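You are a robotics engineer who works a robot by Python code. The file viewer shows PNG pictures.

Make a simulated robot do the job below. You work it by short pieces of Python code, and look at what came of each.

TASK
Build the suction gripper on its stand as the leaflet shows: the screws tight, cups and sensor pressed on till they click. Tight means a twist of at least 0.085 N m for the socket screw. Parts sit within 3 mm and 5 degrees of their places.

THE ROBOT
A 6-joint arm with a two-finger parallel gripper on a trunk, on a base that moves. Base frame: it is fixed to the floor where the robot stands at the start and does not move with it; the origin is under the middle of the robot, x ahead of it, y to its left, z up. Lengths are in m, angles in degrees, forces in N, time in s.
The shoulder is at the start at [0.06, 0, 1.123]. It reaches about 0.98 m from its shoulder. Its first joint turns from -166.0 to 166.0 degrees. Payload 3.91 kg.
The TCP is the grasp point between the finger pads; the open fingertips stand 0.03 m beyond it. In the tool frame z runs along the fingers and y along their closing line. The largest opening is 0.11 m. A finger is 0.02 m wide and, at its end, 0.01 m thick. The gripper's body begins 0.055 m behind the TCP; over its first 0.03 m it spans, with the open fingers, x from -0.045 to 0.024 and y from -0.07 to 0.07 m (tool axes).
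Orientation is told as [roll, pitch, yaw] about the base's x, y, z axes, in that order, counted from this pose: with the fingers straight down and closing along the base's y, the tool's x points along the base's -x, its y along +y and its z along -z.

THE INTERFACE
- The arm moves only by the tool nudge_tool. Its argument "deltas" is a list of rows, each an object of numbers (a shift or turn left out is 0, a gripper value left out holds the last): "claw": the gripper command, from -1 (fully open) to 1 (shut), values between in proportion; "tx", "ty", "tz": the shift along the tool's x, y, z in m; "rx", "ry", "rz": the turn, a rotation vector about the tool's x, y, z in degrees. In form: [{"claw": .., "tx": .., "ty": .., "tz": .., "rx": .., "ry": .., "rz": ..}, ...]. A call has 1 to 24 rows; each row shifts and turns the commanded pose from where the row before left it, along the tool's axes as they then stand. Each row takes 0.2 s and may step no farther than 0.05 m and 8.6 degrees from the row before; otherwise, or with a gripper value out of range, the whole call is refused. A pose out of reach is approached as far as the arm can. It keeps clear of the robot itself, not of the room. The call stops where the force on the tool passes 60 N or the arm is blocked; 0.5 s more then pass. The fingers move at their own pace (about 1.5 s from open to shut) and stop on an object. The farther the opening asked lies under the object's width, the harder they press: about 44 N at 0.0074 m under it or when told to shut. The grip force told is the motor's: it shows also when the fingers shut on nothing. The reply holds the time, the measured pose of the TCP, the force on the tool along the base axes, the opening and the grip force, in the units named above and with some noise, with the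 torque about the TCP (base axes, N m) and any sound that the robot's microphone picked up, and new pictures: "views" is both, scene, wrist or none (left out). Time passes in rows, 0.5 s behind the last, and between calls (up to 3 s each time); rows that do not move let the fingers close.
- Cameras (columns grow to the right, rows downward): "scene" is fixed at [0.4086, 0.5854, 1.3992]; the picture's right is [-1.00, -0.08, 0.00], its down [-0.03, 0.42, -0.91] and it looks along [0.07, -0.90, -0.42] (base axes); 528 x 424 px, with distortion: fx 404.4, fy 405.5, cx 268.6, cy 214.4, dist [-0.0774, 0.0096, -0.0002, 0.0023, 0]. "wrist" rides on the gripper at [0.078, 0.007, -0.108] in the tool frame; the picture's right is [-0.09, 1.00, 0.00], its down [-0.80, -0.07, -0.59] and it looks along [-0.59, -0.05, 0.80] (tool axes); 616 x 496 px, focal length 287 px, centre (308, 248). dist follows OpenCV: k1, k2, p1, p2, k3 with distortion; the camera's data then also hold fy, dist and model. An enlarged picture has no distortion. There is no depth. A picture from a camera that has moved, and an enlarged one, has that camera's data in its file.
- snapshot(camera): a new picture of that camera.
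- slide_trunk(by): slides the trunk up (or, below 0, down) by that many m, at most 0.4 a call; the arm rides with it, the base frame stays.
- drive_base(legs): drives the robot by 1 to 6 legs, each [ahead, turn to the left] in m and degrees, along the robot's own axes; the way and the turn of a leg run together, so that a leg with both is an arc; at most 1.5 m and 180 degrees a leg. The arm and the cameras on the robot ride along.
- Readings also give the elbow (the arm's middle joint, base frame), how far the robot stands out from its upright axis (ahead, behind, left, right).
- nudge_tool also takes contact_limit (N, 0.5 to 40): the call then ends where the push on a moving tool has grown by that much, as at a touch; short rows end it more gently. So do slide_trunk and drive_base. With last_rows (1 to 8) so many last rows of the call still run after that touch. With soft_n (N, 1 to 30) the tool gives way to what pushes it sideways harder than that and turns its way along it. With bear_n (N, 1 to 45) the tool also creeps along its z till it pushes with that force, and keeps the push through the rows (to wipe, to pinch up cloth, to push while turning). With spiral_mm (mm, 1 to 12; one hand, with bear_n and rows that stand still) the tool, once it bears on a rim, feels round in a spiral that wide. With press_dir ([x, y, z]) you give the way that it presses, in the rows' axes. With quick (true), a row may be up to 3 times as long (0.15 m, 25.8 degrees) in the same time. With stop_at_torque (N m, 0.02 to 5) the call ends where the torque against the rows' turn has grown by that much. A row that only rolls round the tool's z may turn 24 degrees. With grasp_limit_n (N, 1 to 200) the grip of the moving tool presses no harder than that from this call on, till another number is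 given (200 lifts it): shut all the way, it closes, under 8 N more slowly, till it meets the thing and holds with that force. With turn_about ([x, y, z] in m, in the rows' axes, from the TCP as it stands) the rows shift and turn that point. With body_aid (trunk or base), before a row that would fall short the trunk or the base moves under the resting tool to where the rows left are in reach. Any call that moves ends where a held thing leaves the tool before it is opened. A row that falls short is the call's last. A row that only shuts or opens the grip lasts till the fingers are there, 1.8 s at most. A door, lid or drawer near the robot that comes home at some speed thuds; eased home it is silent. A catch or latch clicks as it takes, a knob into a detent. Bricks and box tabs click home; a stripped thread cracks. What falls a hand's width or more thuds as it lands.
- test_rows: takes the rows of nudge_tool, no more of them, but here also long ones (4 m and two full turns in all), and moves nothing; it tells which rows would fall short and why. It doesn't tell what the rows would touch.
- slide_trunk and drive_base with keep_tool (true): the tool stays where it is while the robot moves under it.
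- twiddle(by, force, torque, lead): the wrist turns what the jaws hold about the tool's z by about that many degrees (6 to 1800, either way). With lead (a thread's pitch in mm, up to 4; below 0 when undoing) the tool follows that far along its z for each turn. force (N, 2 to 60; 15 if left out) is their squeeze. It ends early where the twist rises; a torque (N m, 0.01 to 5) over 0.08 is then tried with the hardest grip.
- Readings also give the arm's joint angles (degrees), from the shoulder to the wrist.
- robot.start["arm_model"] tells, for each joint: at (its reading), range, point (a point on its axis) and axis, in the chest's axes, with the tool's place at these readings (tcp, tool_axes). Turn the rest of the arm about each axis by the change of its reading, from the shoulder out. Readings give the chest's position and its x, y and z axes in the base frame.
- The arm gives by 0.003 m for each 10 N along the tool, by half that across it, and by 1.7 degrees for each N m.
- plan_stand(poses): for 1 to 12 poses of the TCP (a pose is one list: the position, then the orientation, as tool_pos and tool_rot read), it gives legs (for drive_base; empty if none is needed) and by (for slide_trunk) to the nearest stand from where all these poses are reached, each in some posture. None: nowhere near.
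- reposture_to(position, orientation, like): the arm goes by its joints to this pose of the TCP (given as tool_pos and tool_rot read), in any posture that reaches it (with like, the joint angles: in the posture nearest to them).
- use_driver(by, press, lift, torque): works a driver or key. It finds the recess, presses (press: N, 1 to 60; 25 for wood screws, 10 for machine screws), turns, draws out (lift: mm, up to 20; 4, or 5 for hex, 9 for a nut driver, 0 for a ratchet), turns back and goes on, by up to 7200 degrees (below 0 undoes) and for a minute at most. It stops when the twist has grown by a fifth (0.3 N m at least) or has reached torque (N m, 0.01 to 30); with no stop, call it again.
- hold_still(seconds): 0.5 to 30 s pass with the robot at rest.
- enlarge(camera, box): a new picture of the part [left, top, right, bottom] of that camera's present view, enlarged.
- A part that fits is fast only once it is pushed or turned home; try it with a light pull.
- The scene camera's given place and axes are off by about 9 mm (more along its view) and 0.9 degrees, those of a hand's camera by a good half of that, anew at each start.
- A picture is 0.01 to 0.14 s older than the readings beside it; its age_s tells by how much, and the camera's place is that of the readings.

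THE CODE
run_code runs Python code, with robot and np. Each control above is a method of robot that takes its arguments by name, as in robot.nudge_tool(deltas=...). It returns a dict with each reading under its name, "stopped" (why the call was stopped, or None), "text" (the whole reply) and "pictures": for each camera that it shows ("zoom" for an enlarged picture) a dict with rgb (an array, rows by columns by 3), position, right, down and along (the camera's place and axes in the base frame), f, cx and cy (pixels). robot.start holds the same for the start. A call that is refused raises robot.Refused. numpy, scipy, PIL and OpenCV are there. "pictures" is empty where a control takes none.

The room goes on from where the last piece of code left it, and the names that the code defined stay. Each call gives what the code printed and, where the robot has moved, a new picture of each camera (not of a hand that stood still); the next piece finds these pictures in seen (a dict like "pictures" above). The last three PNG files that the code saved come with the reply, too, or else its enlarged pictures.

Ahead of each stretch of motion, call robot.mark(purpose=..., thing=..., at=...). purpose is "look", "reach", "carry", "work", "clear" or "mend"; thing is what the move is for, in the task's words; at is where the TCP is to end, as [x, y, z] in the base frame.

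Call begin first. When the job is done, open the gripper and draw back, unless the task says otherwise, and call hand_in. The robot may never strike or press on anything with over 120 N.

Request:
begin()

```text
The code runs in /workdir/runs/start0.
clock: 0.0
tool_pos: [-0.0009, -0.4342, 1.2063]
tool_rot: [-0.1, 0.1, -0.1]
contact_force: [0.2, 0.0, -0.8]
wrist_torque: [0.02, -0.02, 0.0]
gripper_width: 0.1101
grip_force: 0.0
joint angles: [97.9, 6.4, 0.0, 105.8, 0.0, 67.8, -97.9]
elbow: [0.0473, -0.0812, 1.5178]
trunk travel left (down, up): [-0.548, 0.062]
robot x, y, heading: [-0.0017, 0.0002, -0.1]
stands out: [0.26, 0.26, 0.263, 0.505]
chest position: [-0.0003, 0.0004, 1.1227]
chest axes: [[1.0, 0.0, 0.0001], [0.0, 1.0, 0.0], [-0.0001, 0.0, 1.0]]
at 0 s; pictures: scene, wrist
```

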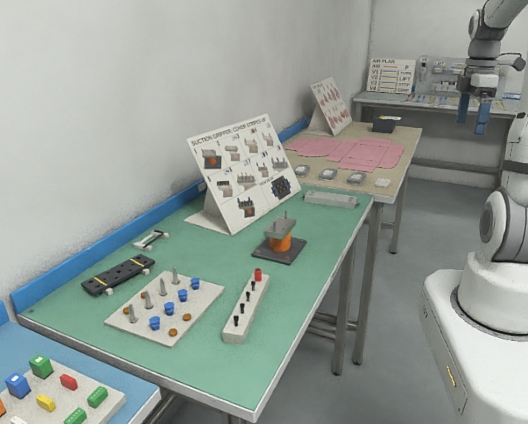

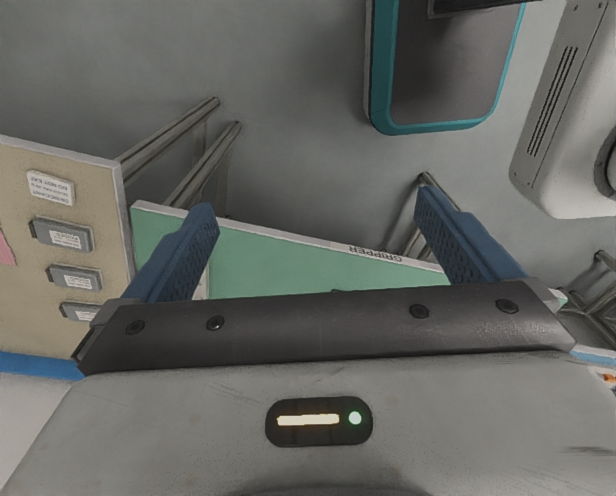

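```python
import numpy as np, cv2
from PIL import Image
print(robot.start.keys())
print(robot.start['arm_model'])
for k,v in robot.start['pictures'].items():
    print(k,{a:b for a,b in v.items() if a!='rgb'})
r=robot.enlarge(camera='scene',box=[180,105,310,240])
print(r['text'])
print({a:b for a,b in r['pictures']['zoom'].items() if a!='rgb'}, r['pictures']['zoom']['rgb'].shape)
```

```text
dict_keys(['stopped', 'text', 'clock', 'tool_pos', 'tool_rot', 'contact_force', 'wrist_torque', 'gripper_width', 'grip_force', 'joint angles', 'elbow', 'trunk travel left (down, up)', 'robot x, y, heading', 'stands out', 'chest position', 'chest axes', 'pictures', 'arm_model'])
{'at': [97.93, 6.42, 0.0, 105.82, 0.0, 67.76, -97.93], 'range': [[-164.0, 164.0], [-84.0, 118.0], [0.0, 0.0], [2.0, 147.0], [-164.0, 164.0], [-115.0, 115.0], [-172.0, 172.0]], 'point': [[0.0601, 0.0, -0.1599], [0.0601, 0.0, 0.0001], [0.0582, -0.0133, 0.1194], [0.0488, -0.0815, 0.3934], [0.0317, -0.2042, 0.3836], [-0.0005, -0.4349, 0.2884], [-0.0005, -0.4349, 0.2184]], 'axis': [[-0.0001, 0.0, -1.0], [0.9904, -0.1379, -0.0001], [0.0, 0.0, 0.0], [0.9904, -0.1379, -0.0001], [-0.1277, -0.9168, -0.3785], [0.9904, -0.1379, -0.0001], [-0.0001, 0.0, -1.0]], 'slides': [False, False, False, False, False, False, False], 'tcp': [-0.0005, -0.4349, 0.0834], 'tool_axes': [[-1.0, -0.0001, 0.0001], [-0.0001, 1.0, 0.0], [-0.0001, 0.0, -1.0]]}
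scene {'position': array([0.4086, 0.5854, 1.3992]), 'right': array([-0.997 , -0.0771,  0.    ]), 'down': array([-0.0328,  0.4236, -0.9052]), 'along': array([ 0.0698, -0.9025, -0.4249]), 'f': 404.4, 'cx': 268.6, 'cy': 214.4, 'fy': 405.5, 'dist': array([-0.0774,  0.0096, -0.0002,  0.0023,  0.    ]), 'model': 'radial', 'age_s': 0.041}
wrist {'position': array([-0.078 , -0.4289,  1.3152]), 'right': array([0.0872, 0.9962, 0.0017]), 'down': array([ 0.8003, -0.071 ,  0.5954]), 'along': array([ 0.5933, -0.0505, -0.8034]), 'f': 287.0, 'cx': 308.0, 'cy': 248.0, 'age_s': 0.036}
3.13 times; it has an f, cx and cy of its own
{'position': array([0.4086, 0.5854, 1.3992]), 'right': array([-0.997 , -0.0771,  0.    ]), 'down': array([-0.0328,  0.4236, -0.9052]), 'along': array([ 0.0698, -0.9025, -0.4249]), 'f': 1264.9, 'cx': 339.2, 'cy': 344.6, 'age_s': 0.041} (425, 528, 3)
at 0 s; pictures: 002_zoom.png
```

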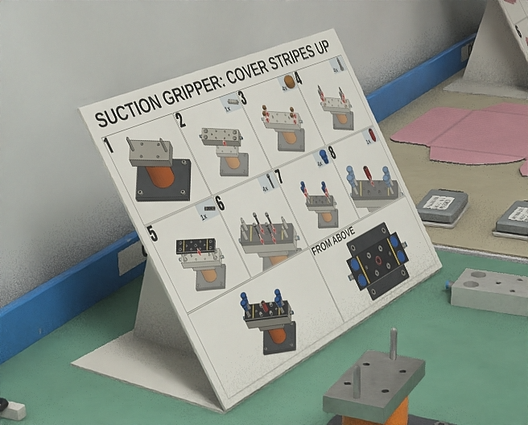

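```python
def zoom(cam,box,name=None,scale=2):
    r=robot.enlarge(camera=cam,box=list(box))
    p=r['pictures']['zoom']
    if name:
        im=Image.fromarray(p['rgb'].astype(np.uint8))
        im=im.resize((im.width*scale,im.height*scale),Image.LANCZOS)
        im.save(name)
    return p
z1=zoom('scene',[190,130,255,182],'a.png')
z2=zoom('scene',[235,115,300,167],'b.png')
z3=zoom('scene',[205,160,270,212],'c.png')
```

```text
at 0 s; pictures: a.png, b.png, c.png
```

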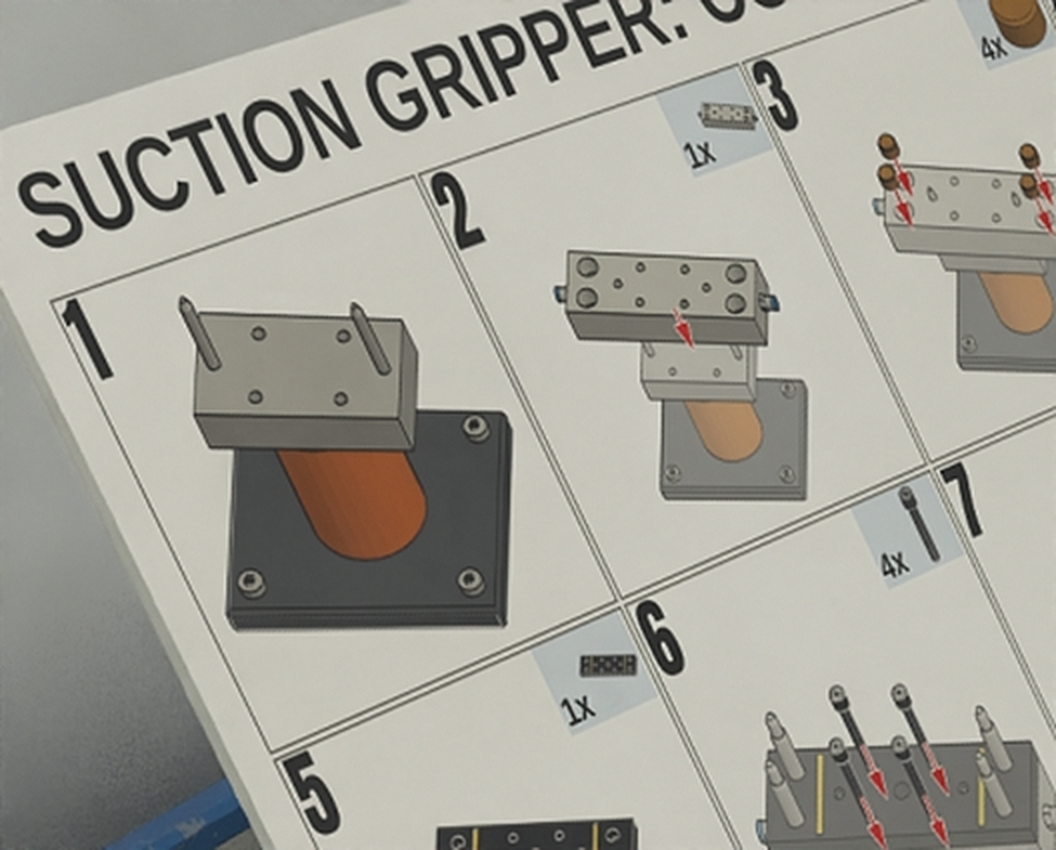

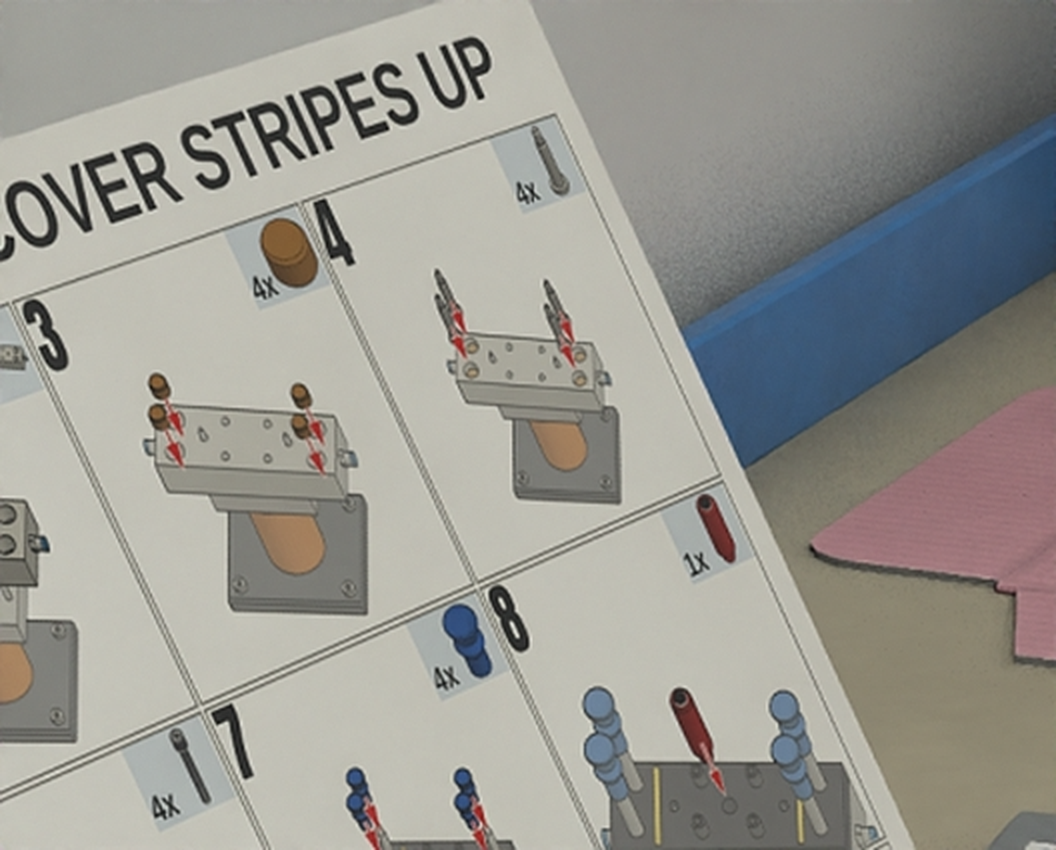

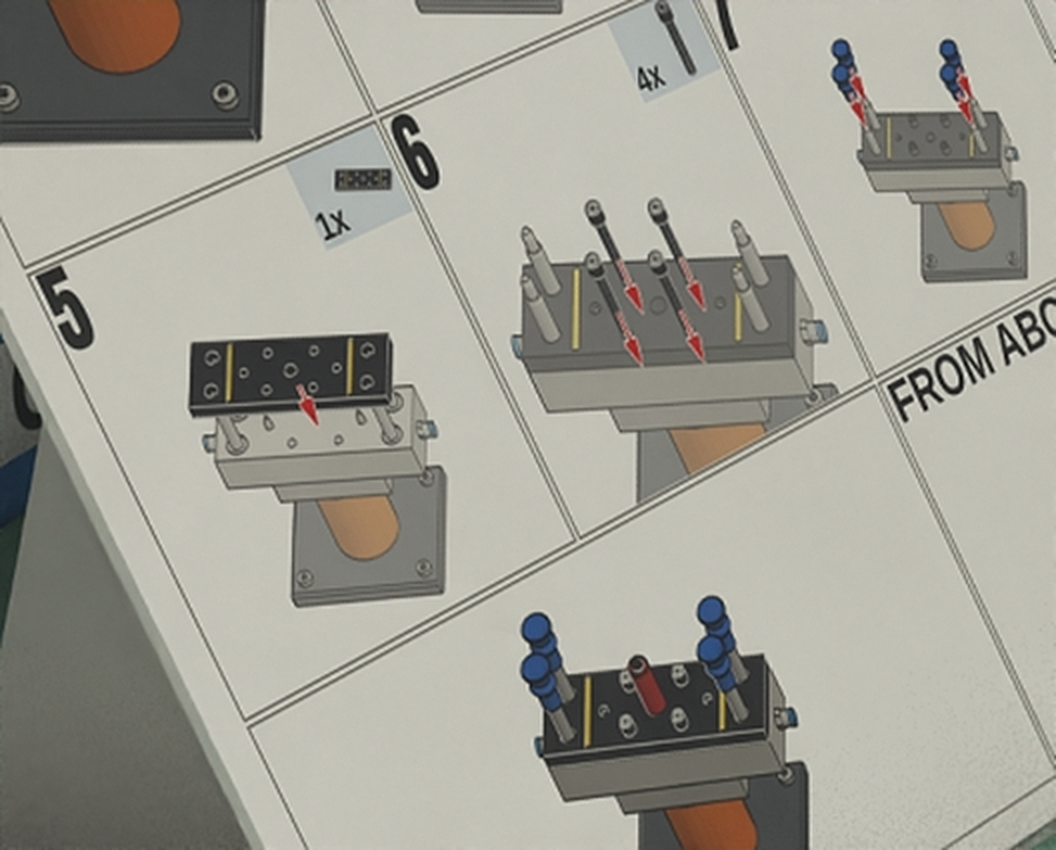

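```python
z1=zoom('scene',[245,145,310,205],'a.png')
z2=zoom('scene',[220,180,290,235],'b.png')
z3=zoom('scene',[240,200,320,270],'c.png')
```

```text
at 0 s; pictures: a.png, b.png, c.png
```

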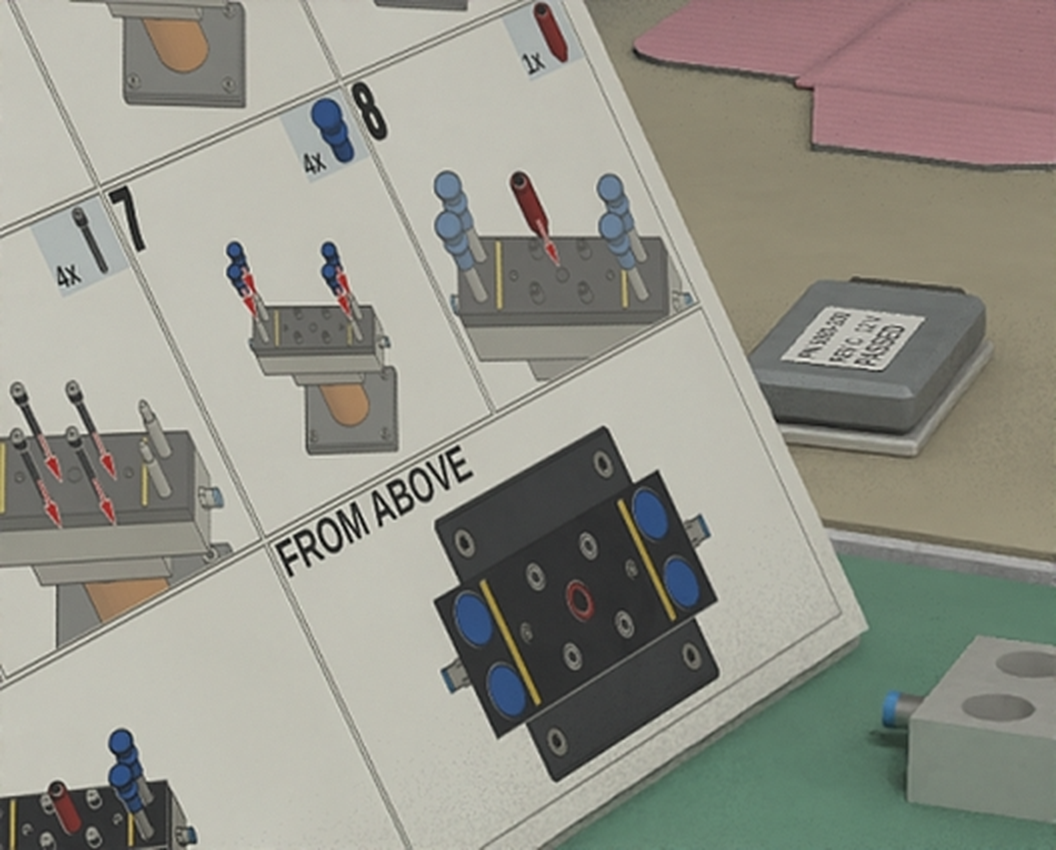

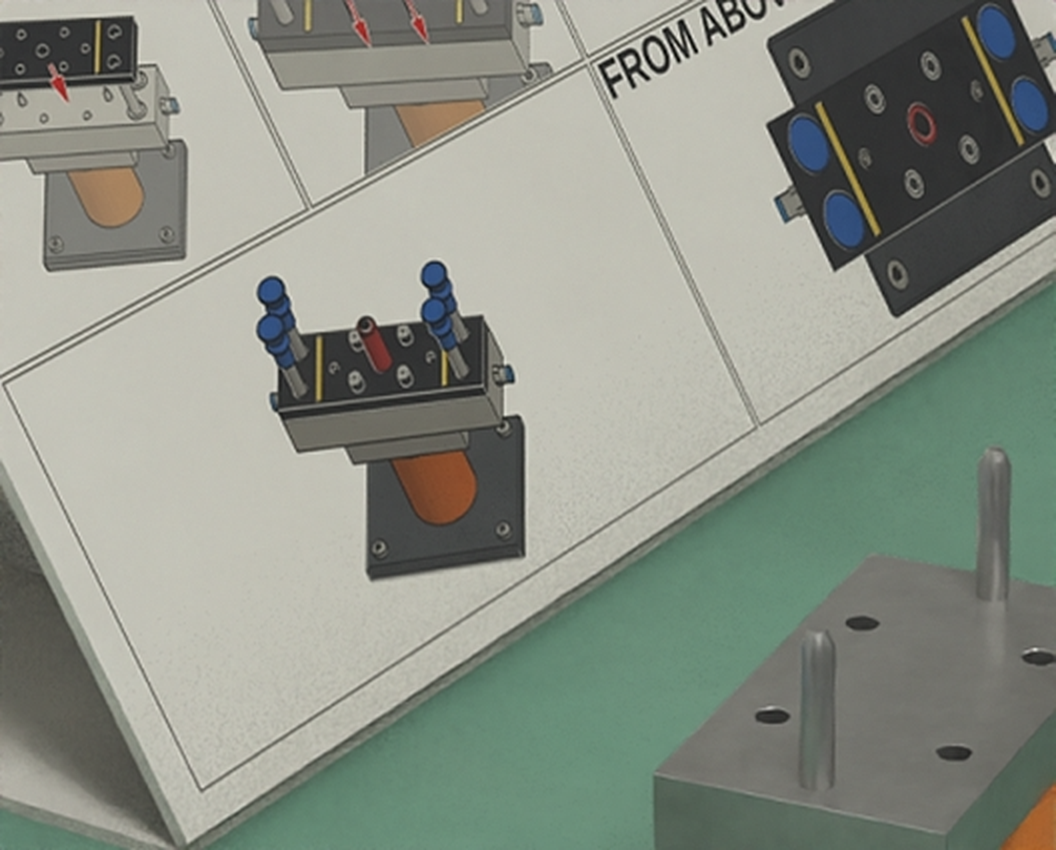

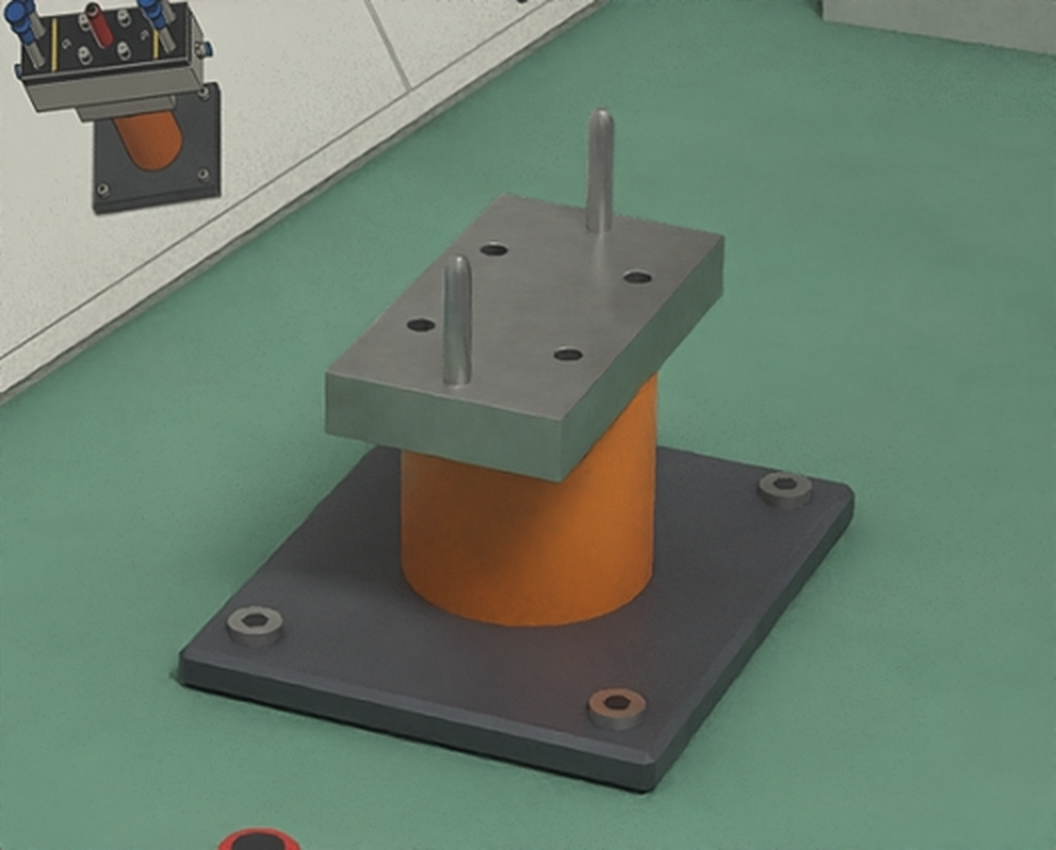

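```python
z1=zoom('scene',[100,255,230,355],'a.png')
z2=zoom('scene',[75,220,185,305],'b.png')
z3=zoom('scene',[200,260,300,350],'c.png')
```

```text
at 0 s; pictures: a.png, b.png, c.png
```

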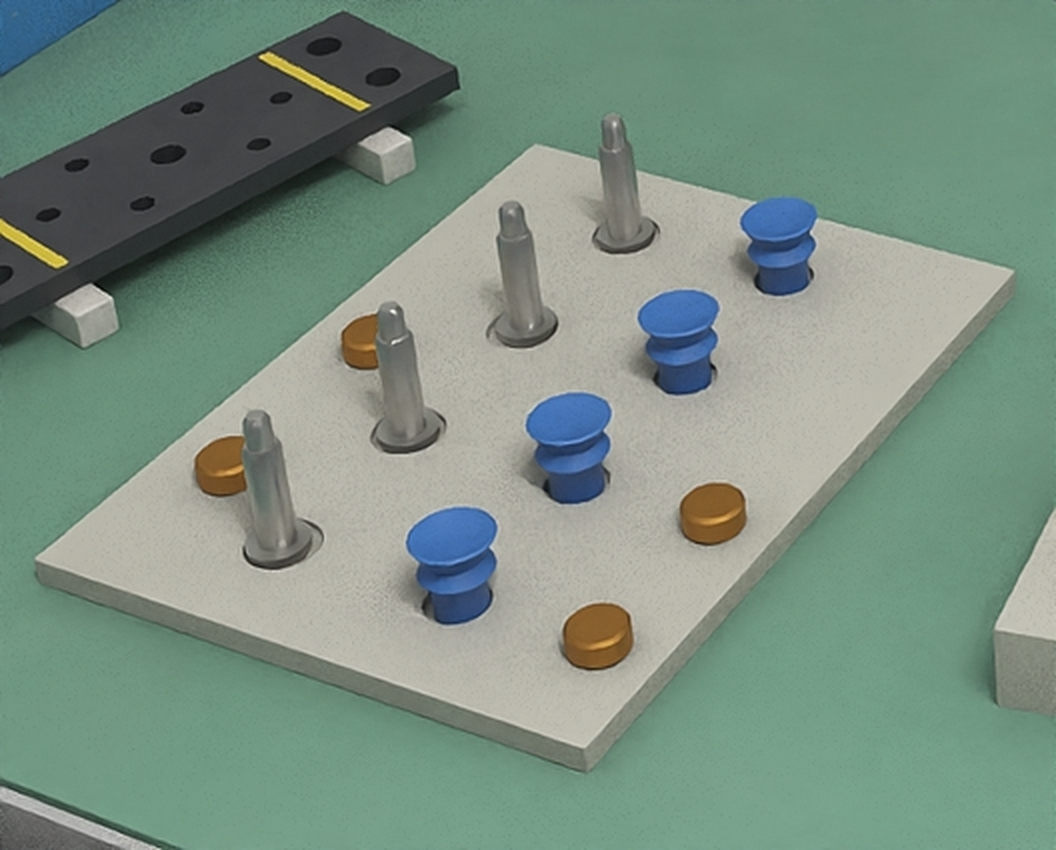

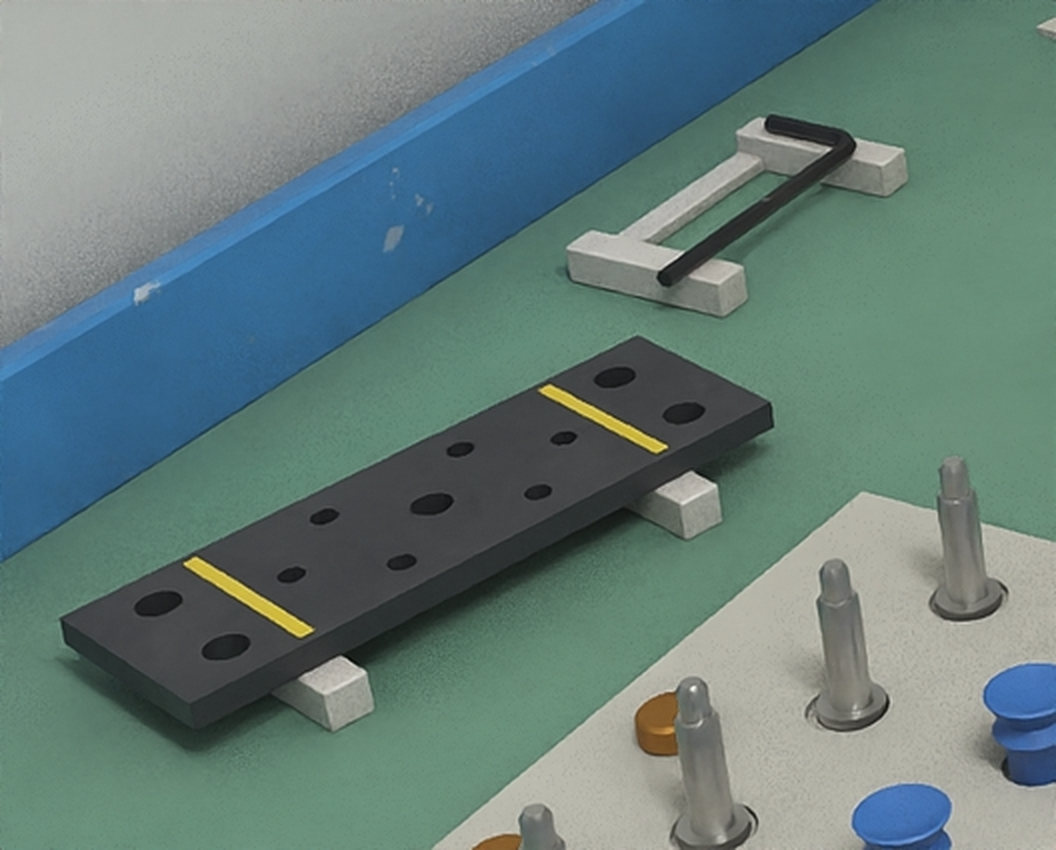

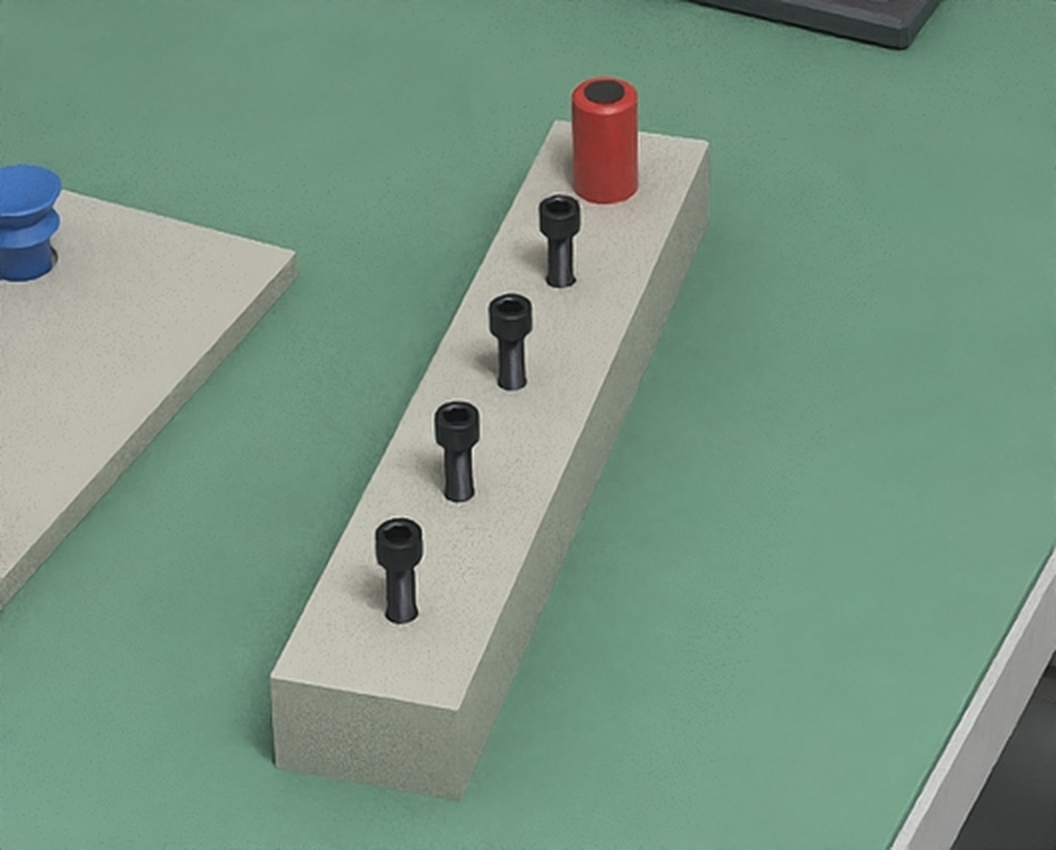

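```python
z1=zoom('scene',[295,175,365,225],'a.png')
z2=zoom('scene',[0,150,400,424],'b.png')
z3=zoom('scene',[125,220,185,265],'c.png')
```

```text
at 0 s; pictures: a.png, b.png, c.png
```

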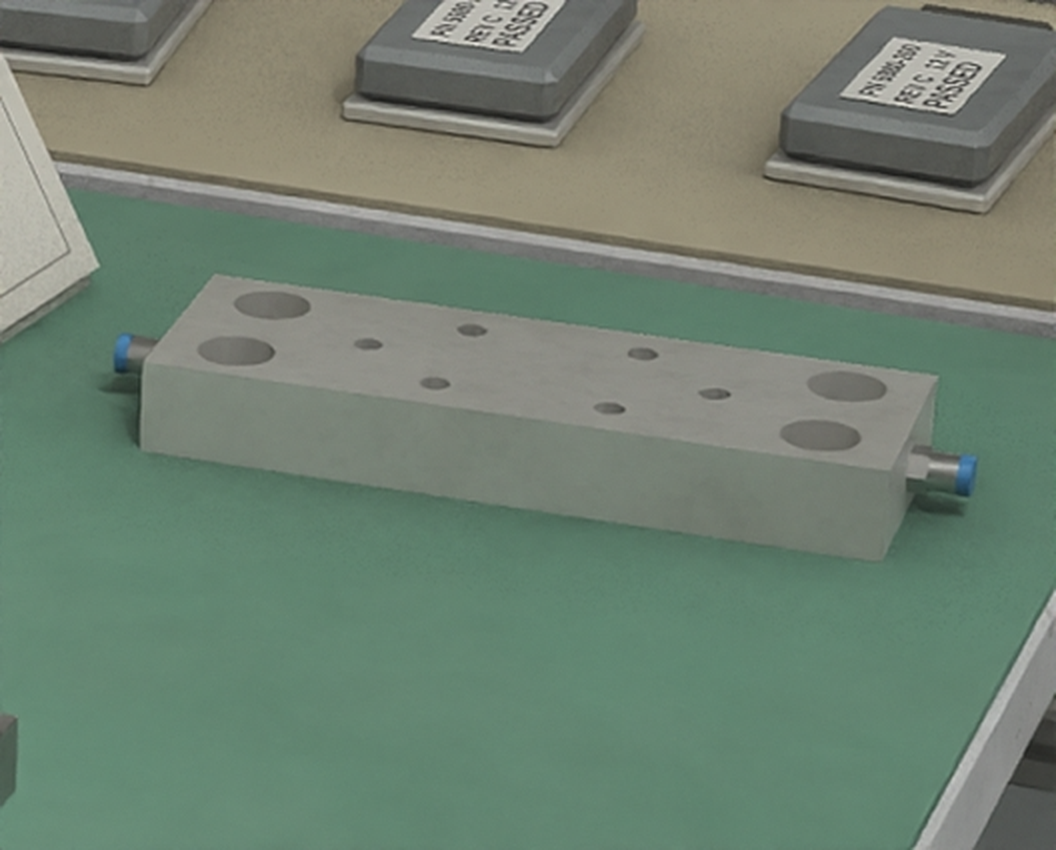

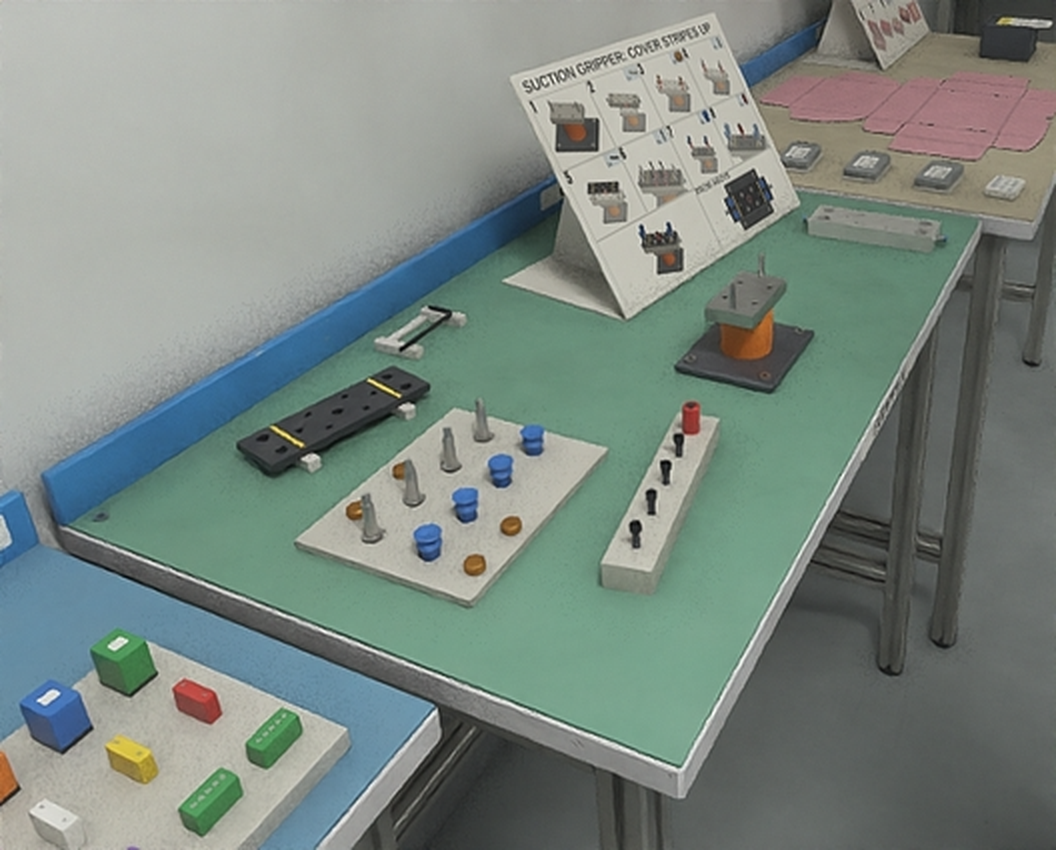

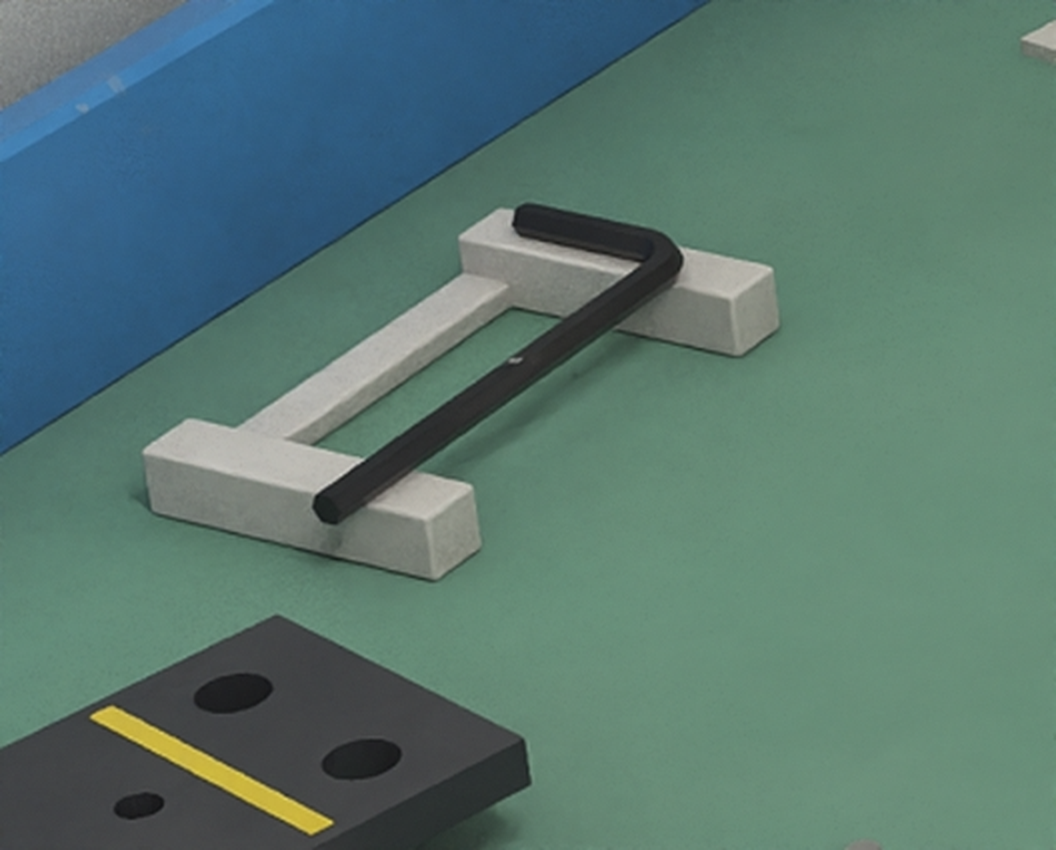

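```python
from scipy.spatial.transform import Rotation as Rot
from scipy.optimize import least_squares
np.set_printoptions(precision=4,suppress=True,linewidth=160)
def ray(p,u,v):
    if 'dist' in p and p.get('dist') is not None:
        K=np.array([[p['f'],0,p['cx']],[0,p.get('fy',p['f']),p['cy']],[0,0,1]])
        x,y=cv2.undistortPoints(np.array([[[u,v]]],float),K,np.array(p['dist']))[0,0]
    else:
        x=(u-p['cx'])/p['f']; y=(v-p['cy'])/p['f']
    d=p['along']+x*p['right']+y*p['down']
    return np.array(p['position']),d/np.linalg.norm(d)
def onz(p,u,v,z):
    o,d=ray(p,u,v); return o+d*(z-o[2])/d[2]
def tri(rays):
    A=np.zeros((3,3));b=np.zeros(3)
    for o,d in rays:
        M=np.eye(3)-np.outer(d,d);A+=M;b+=M@o
    X=np.linalg.solve(A,b)
    return X,[np.linalg.norm(np.cross(X-o,d)) for o,d in rays]
S0=robot.start['pictures']['scene'];W0=robot.start['pictures']['wrist']
za=zoom('scene',[350,180,400,220],'a.png')
zb=zoom('wrist',[90,140,240,260],'b.png')
print({a:b for a,b in za.items() if a!='rgb'},za['rgb'].shape)
print({a:b for a,b in zb.items() if a!='rgb'},zb['rgb'].shape)
```

```text
{'position': array([0.4086, 0.5854, 1.3992]), 'right': array([-0.997 , -0.0771,  0.    ]), 'down': array([-0.0328,  0.4236, -0.9052]), 'along': array([ 0.0698, -0.9025, -0.4249]), 'f': 4212.0, 'cx': -849.5, 'cy': 363.0, 'age_s': 0.041} (425, 528, 3)
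{'position': array([-0.078 , -0.4289,  1.3152]), 'right': array([0.0872, 0.9962, 0.0017]), 'down': array([ 0.8003, -0.071 ,  0.5954]), 'along': array([ 0.5933, -0.0505, -0.8034]), 'f': 1178.5, 'cx': 895.3, 'cy': 445.1, 'age_s': 0.036} (496, 616, 3)
at 0 s; pictures: a.png, b.png
```

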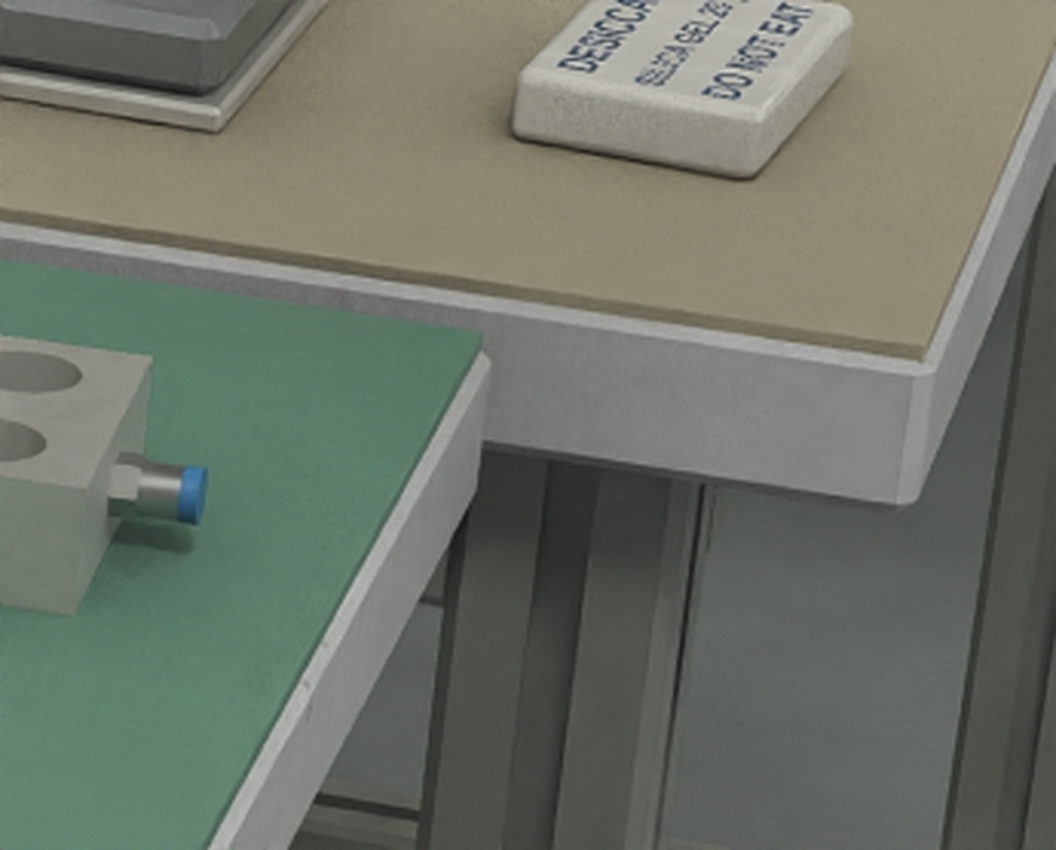

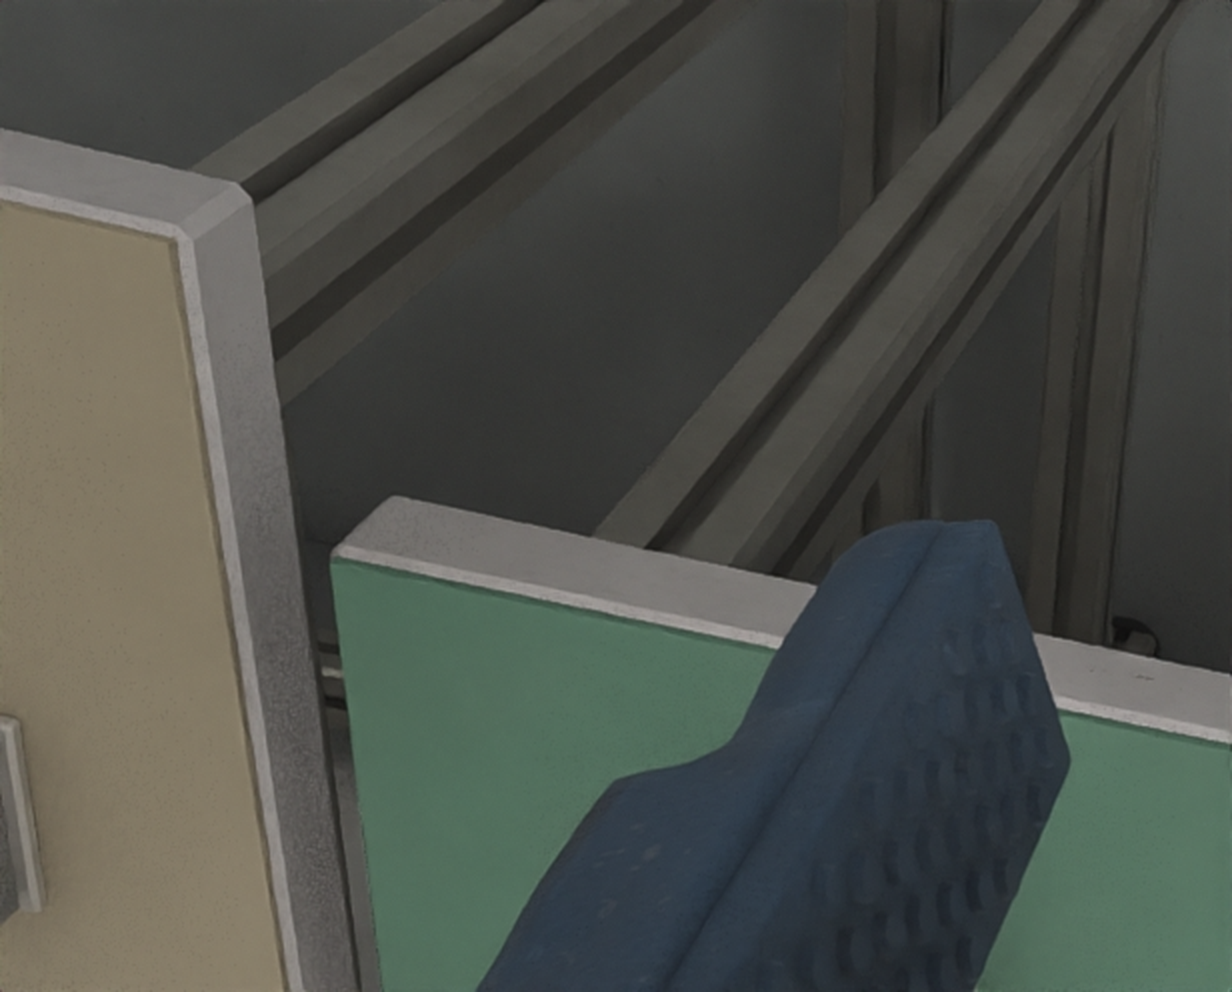

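```python
X,e=tri([ray(za,482/2,333/2),ray(zb,331/2,563/2)]);print(X,e)
X2,e=tri([ray(za,924/2,346/2),ray(zb,174/2,241/2)]);print(X2,e)
zt=X[2]
for n,(u,v,h) in dict(c1=(373,197,0),c2=(255,413,0),c3=(18,316,0),stand=(280,250,0),body=(331,198,0.025),tray=(165,310,0.005),rack=(246,305,0.025),cover=(119,275,0.018),key=(152,239,0.012),leafL=(233,234,0),leafR=(301,192,0)).items():
    print(n,onz(S0,u,v,zt+h))
```

```text
[ 0.1425 -0.7698  0.8514] [np.float64(0.0033943915166641603), np.float64(0.0033943915166639864)]
[ 0.0689 -0.7682  0.8517] [np.float64(0.003168200189316516), np.float64(0.0031682001893164826)]
c1 [ 0.1431 -0.7499  0.8514]
c2 [0.4637 0.1555 0.8514]
c3 [ 0.9929 -0.0299  0.8514]
stand [ 0.4508 -0.3566  0.8514]
body [ 0.2971 -0.6689  0.8764]
tray [ 0.6801 -0.0767  0.8564]
rack [ 0.5073 -0.083   0.8764]
cover [ 0.8226 -0.1773  0.8694]
key [ 0.8078 -0.3674  0.8634]
leafL [ 0.591  -0.4374  0.8514]
leafR [ 0.3965 -0.7765  0.8514]
at 0 s; pictures: none, as the robot has not moved
```

```python
rs=[robot.snapshot(camera='wrist') for i in range(4)]
print(rs[0]['text']); print(rs[0].keys())
for r in rs:
    print(r.get('tool_pos'),r.get('tool_rot'),r['pictures']['wrist']['position'],r['pictures']['wrist']['along'])
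print(robot.start['tool_pos'],robot.start['tool_rot'],robot.start['joint angles'])
zf=zoom('scene',[440,60,520,145],'a.png')
zl=zoom('wrist',[100,185,250,320],'b.png')
zr=zoom('wrist',[400,170,560,310],'c.png')
```

```text
taken
dict_keys(['stopped', 'text', 'taken', 'pictures'])
None None [-0.078  -0.4289  1.3152] [ 0.5933 -0.0505 -0.8034]
None None [-0.078  -0.4289  1.3152] [ 0.5933 -0.0505 -0.8034]
None None [-0.078  -0.4289  1.3152] [ 0.5933 -0.0505 -0.8034]
None None [-0.078  -0.4289  1.3152] [ 0.5933 -0.0505 -0.8034]
[-0.0009, -0.4342, 1.2063] [-0.1, 0.1, -0.1] [97.9, 6.4, 0.0, 105.8, 0.0, 67.8, -97.9]
at 0 s; pictures: a.png, b.png, c.png
```

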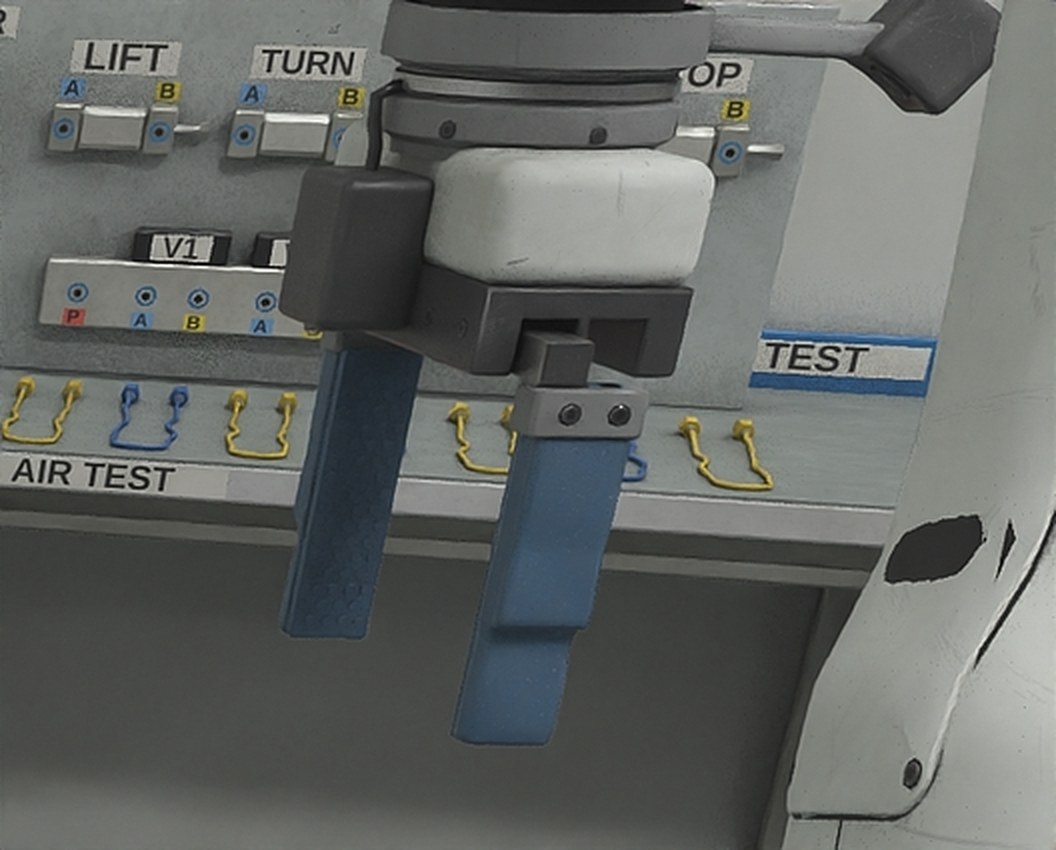

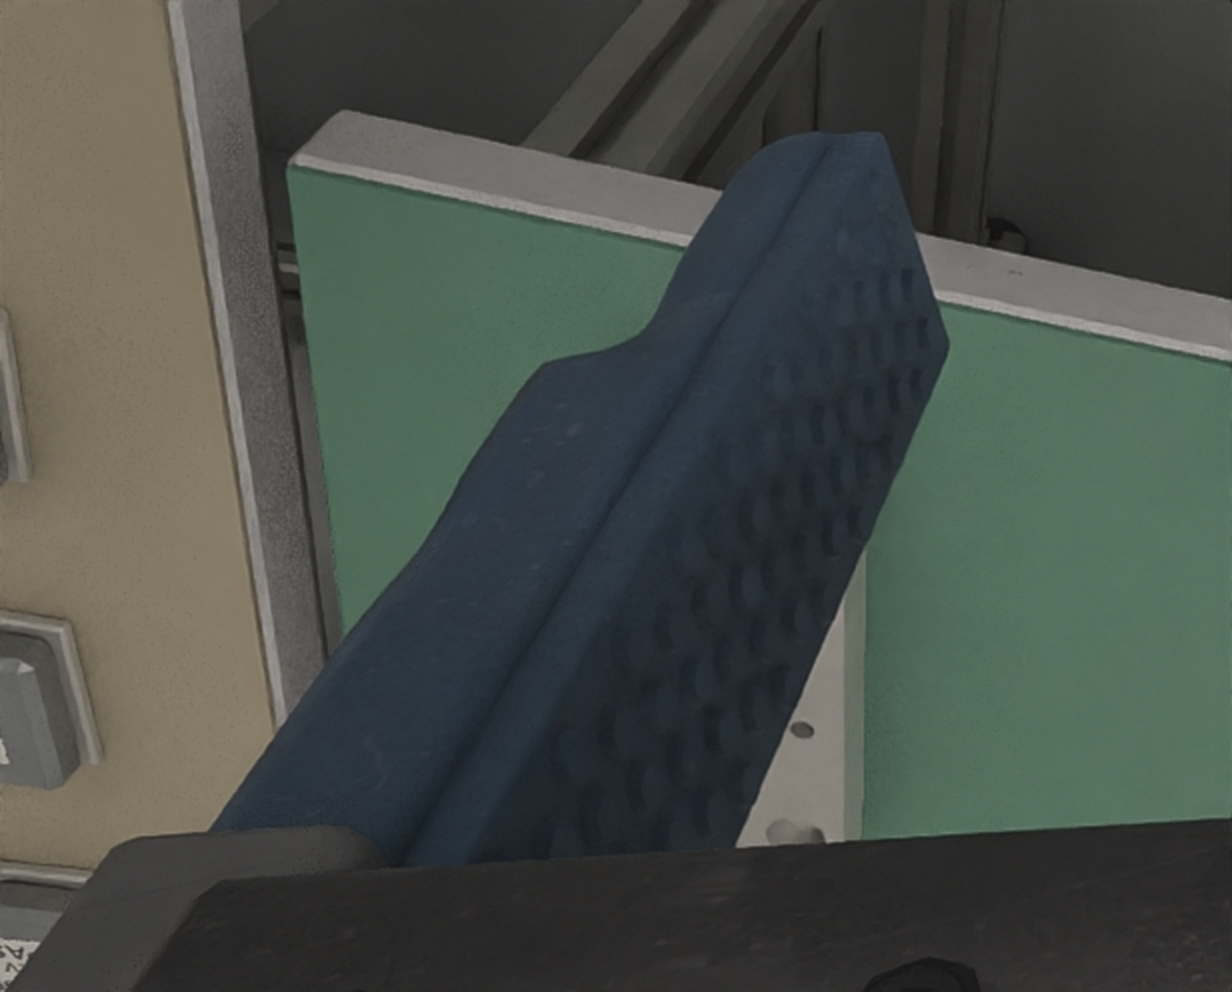

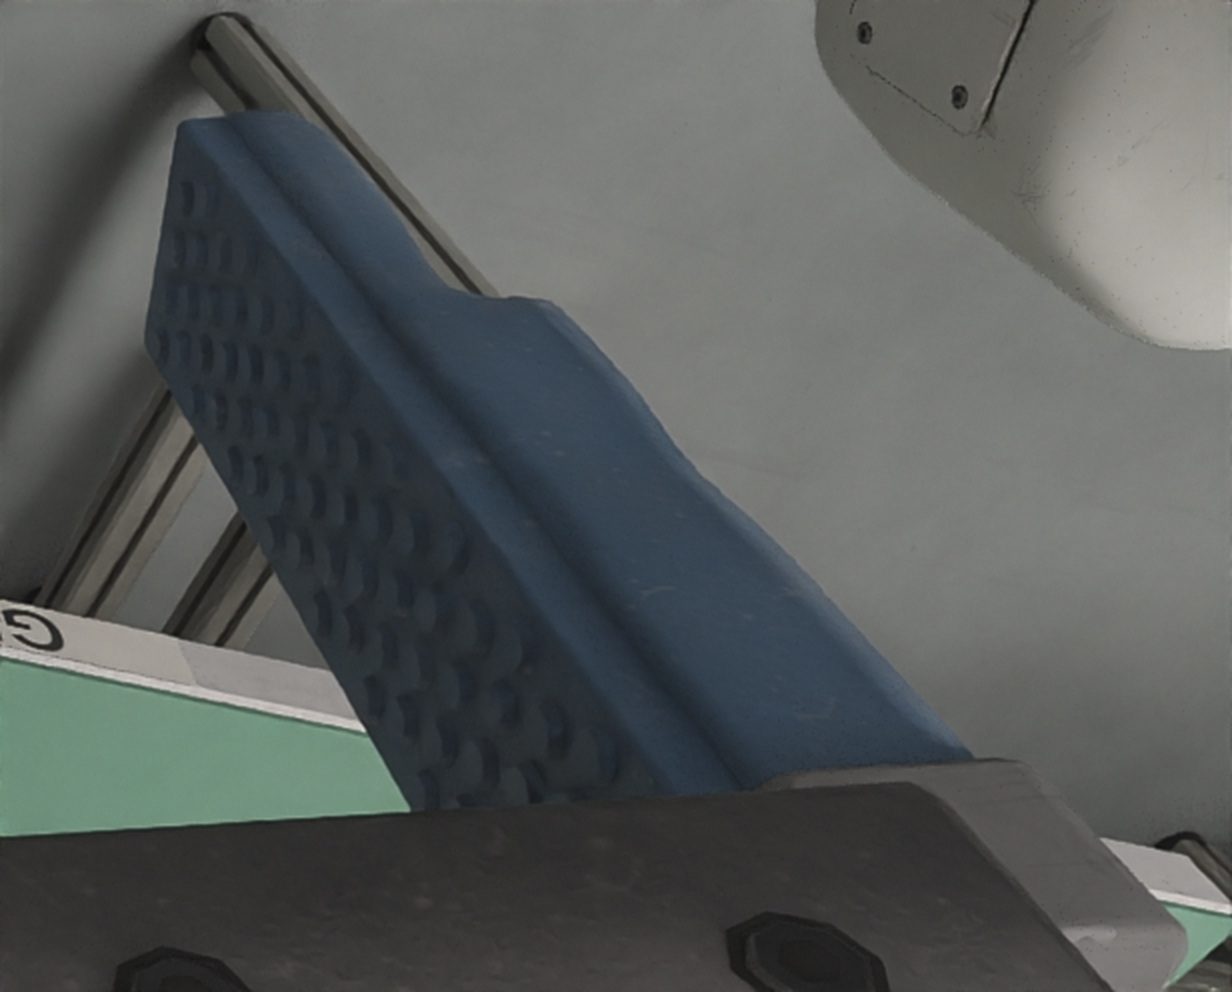

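```python
R0=np.diag([-1.,1,-1])
def rpy2R(rpy): return Rot.from_euler('xyz',rpy,degrees=True).as_matrix()@R0
def R2rpy(R): return Rot.from_matrix(R@R0.T).as_euler('xyz',degrees=True)
def camR(p): 
    M=np.array([p['right'],p['down'],p['along']]).T
    U,_,Vt=np.linalg.svd(M);return U@Vt
def proj(p,X):
    X=np.atleast_2d(X);c=(X-p['position'])@camR(p)
    return np.c_[p['cx']+p['f']*c[:,0]/c[:,2],p['cy']+p['f']*c[:,1]/c[:,2]]
st=robot.start
Rt=rpy2R(st['tool_rot']);pt=np.array(st['tool_pos'])
print('cam in tool',Rt.T@(W0['position']-pt),'\n',(Rt.T@camR(W0)).T)
print('cam in tool(ideal)',R0.T@(W0['position']-pt),'\n',(R0.T@camR(W0)).T)
tips=np.array([[.01,-.055,.03],[-.01,-.055,.03],[.01,.055,.03],[-.01,.055,.03]])
Wt=pt+tips@Rt.T
print(proj(zl,Wt[:2])*2,proj(zr,Wt[2:])*2)
print('seen (882,133),(949,345),(178,124),(145,343)')
print(proj(zf,Wt)*2, zf['f'])
for uv in [(372,130),(490,125),(522,5),(368,5)]: print(onz(W0,*uv,0),onz(W0,*uv,0.3))
for uv in [(550,215),(512,180),(570,5)]: print('base',onz(W0,*uv,0.1),onz(W0,*uv,0.3))
for uv in [(215,100),(235,125),(422,175)]: print('legs',onz(W0,*uv,0.0))
```

```text
cam in tool [ 0.0773  0.005  -0.1088] 
 [[-0.0854  0.9963 -0.0036]
 [-0.7994 -0.0707 -0.5967]
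 [-0.5948 -0.0481  0.8025]]
cam in tool(ideal) [ 0.0771  0.0053 -0.1089] 
 [[-0.0872  0.9962 -0.0017]
 [-0.8003 -0.071  -0.5954]
 [-0.5933 -0.0505  0.8034]]
[[848.3328 124.4018]
 [923.3477 351.5293]] [[149.1138 108.4053]
 [115.1087 343.3164]]
seen (882,133),(949,345),(178,124),(145,343)
[[325.0888 627.5022]
 [248.9316 626.3776]
 [485.9202 724.7417]
 [401.4588 723.3486]] 1913.0
[ 0.2781 -0.1768  0.    ] [ 0.1969 -0.2343  0.3   ]
[0.3021 0.3318 0.    ] [0.2154 0.1583 0.3   ]
[-0.0974  0.3287  0.    ] [-0.093   0.1559  0.3   ]
[-0.1445 -0.2097  0.    ] [-0.1293 -0.2597  0.3   ]
base [0.7245 0.6847 0.1   ] [0.5924 0.5014 0.3   ]
base [0.5219 0.44   0.1   ] [0.4232 0.297  0.3   ]
base [-0.0824  0.4263  0.1   ] [-0.0817  0.2855  0.3   ]
legs [ 0.1023 -0.8275  0.    ]
legs [ 0.2053 -0.7685  0.    ]
legs [0.5069 0.0718 0.    ]
at 0 s; pictures: none, as the robot has not moved
```

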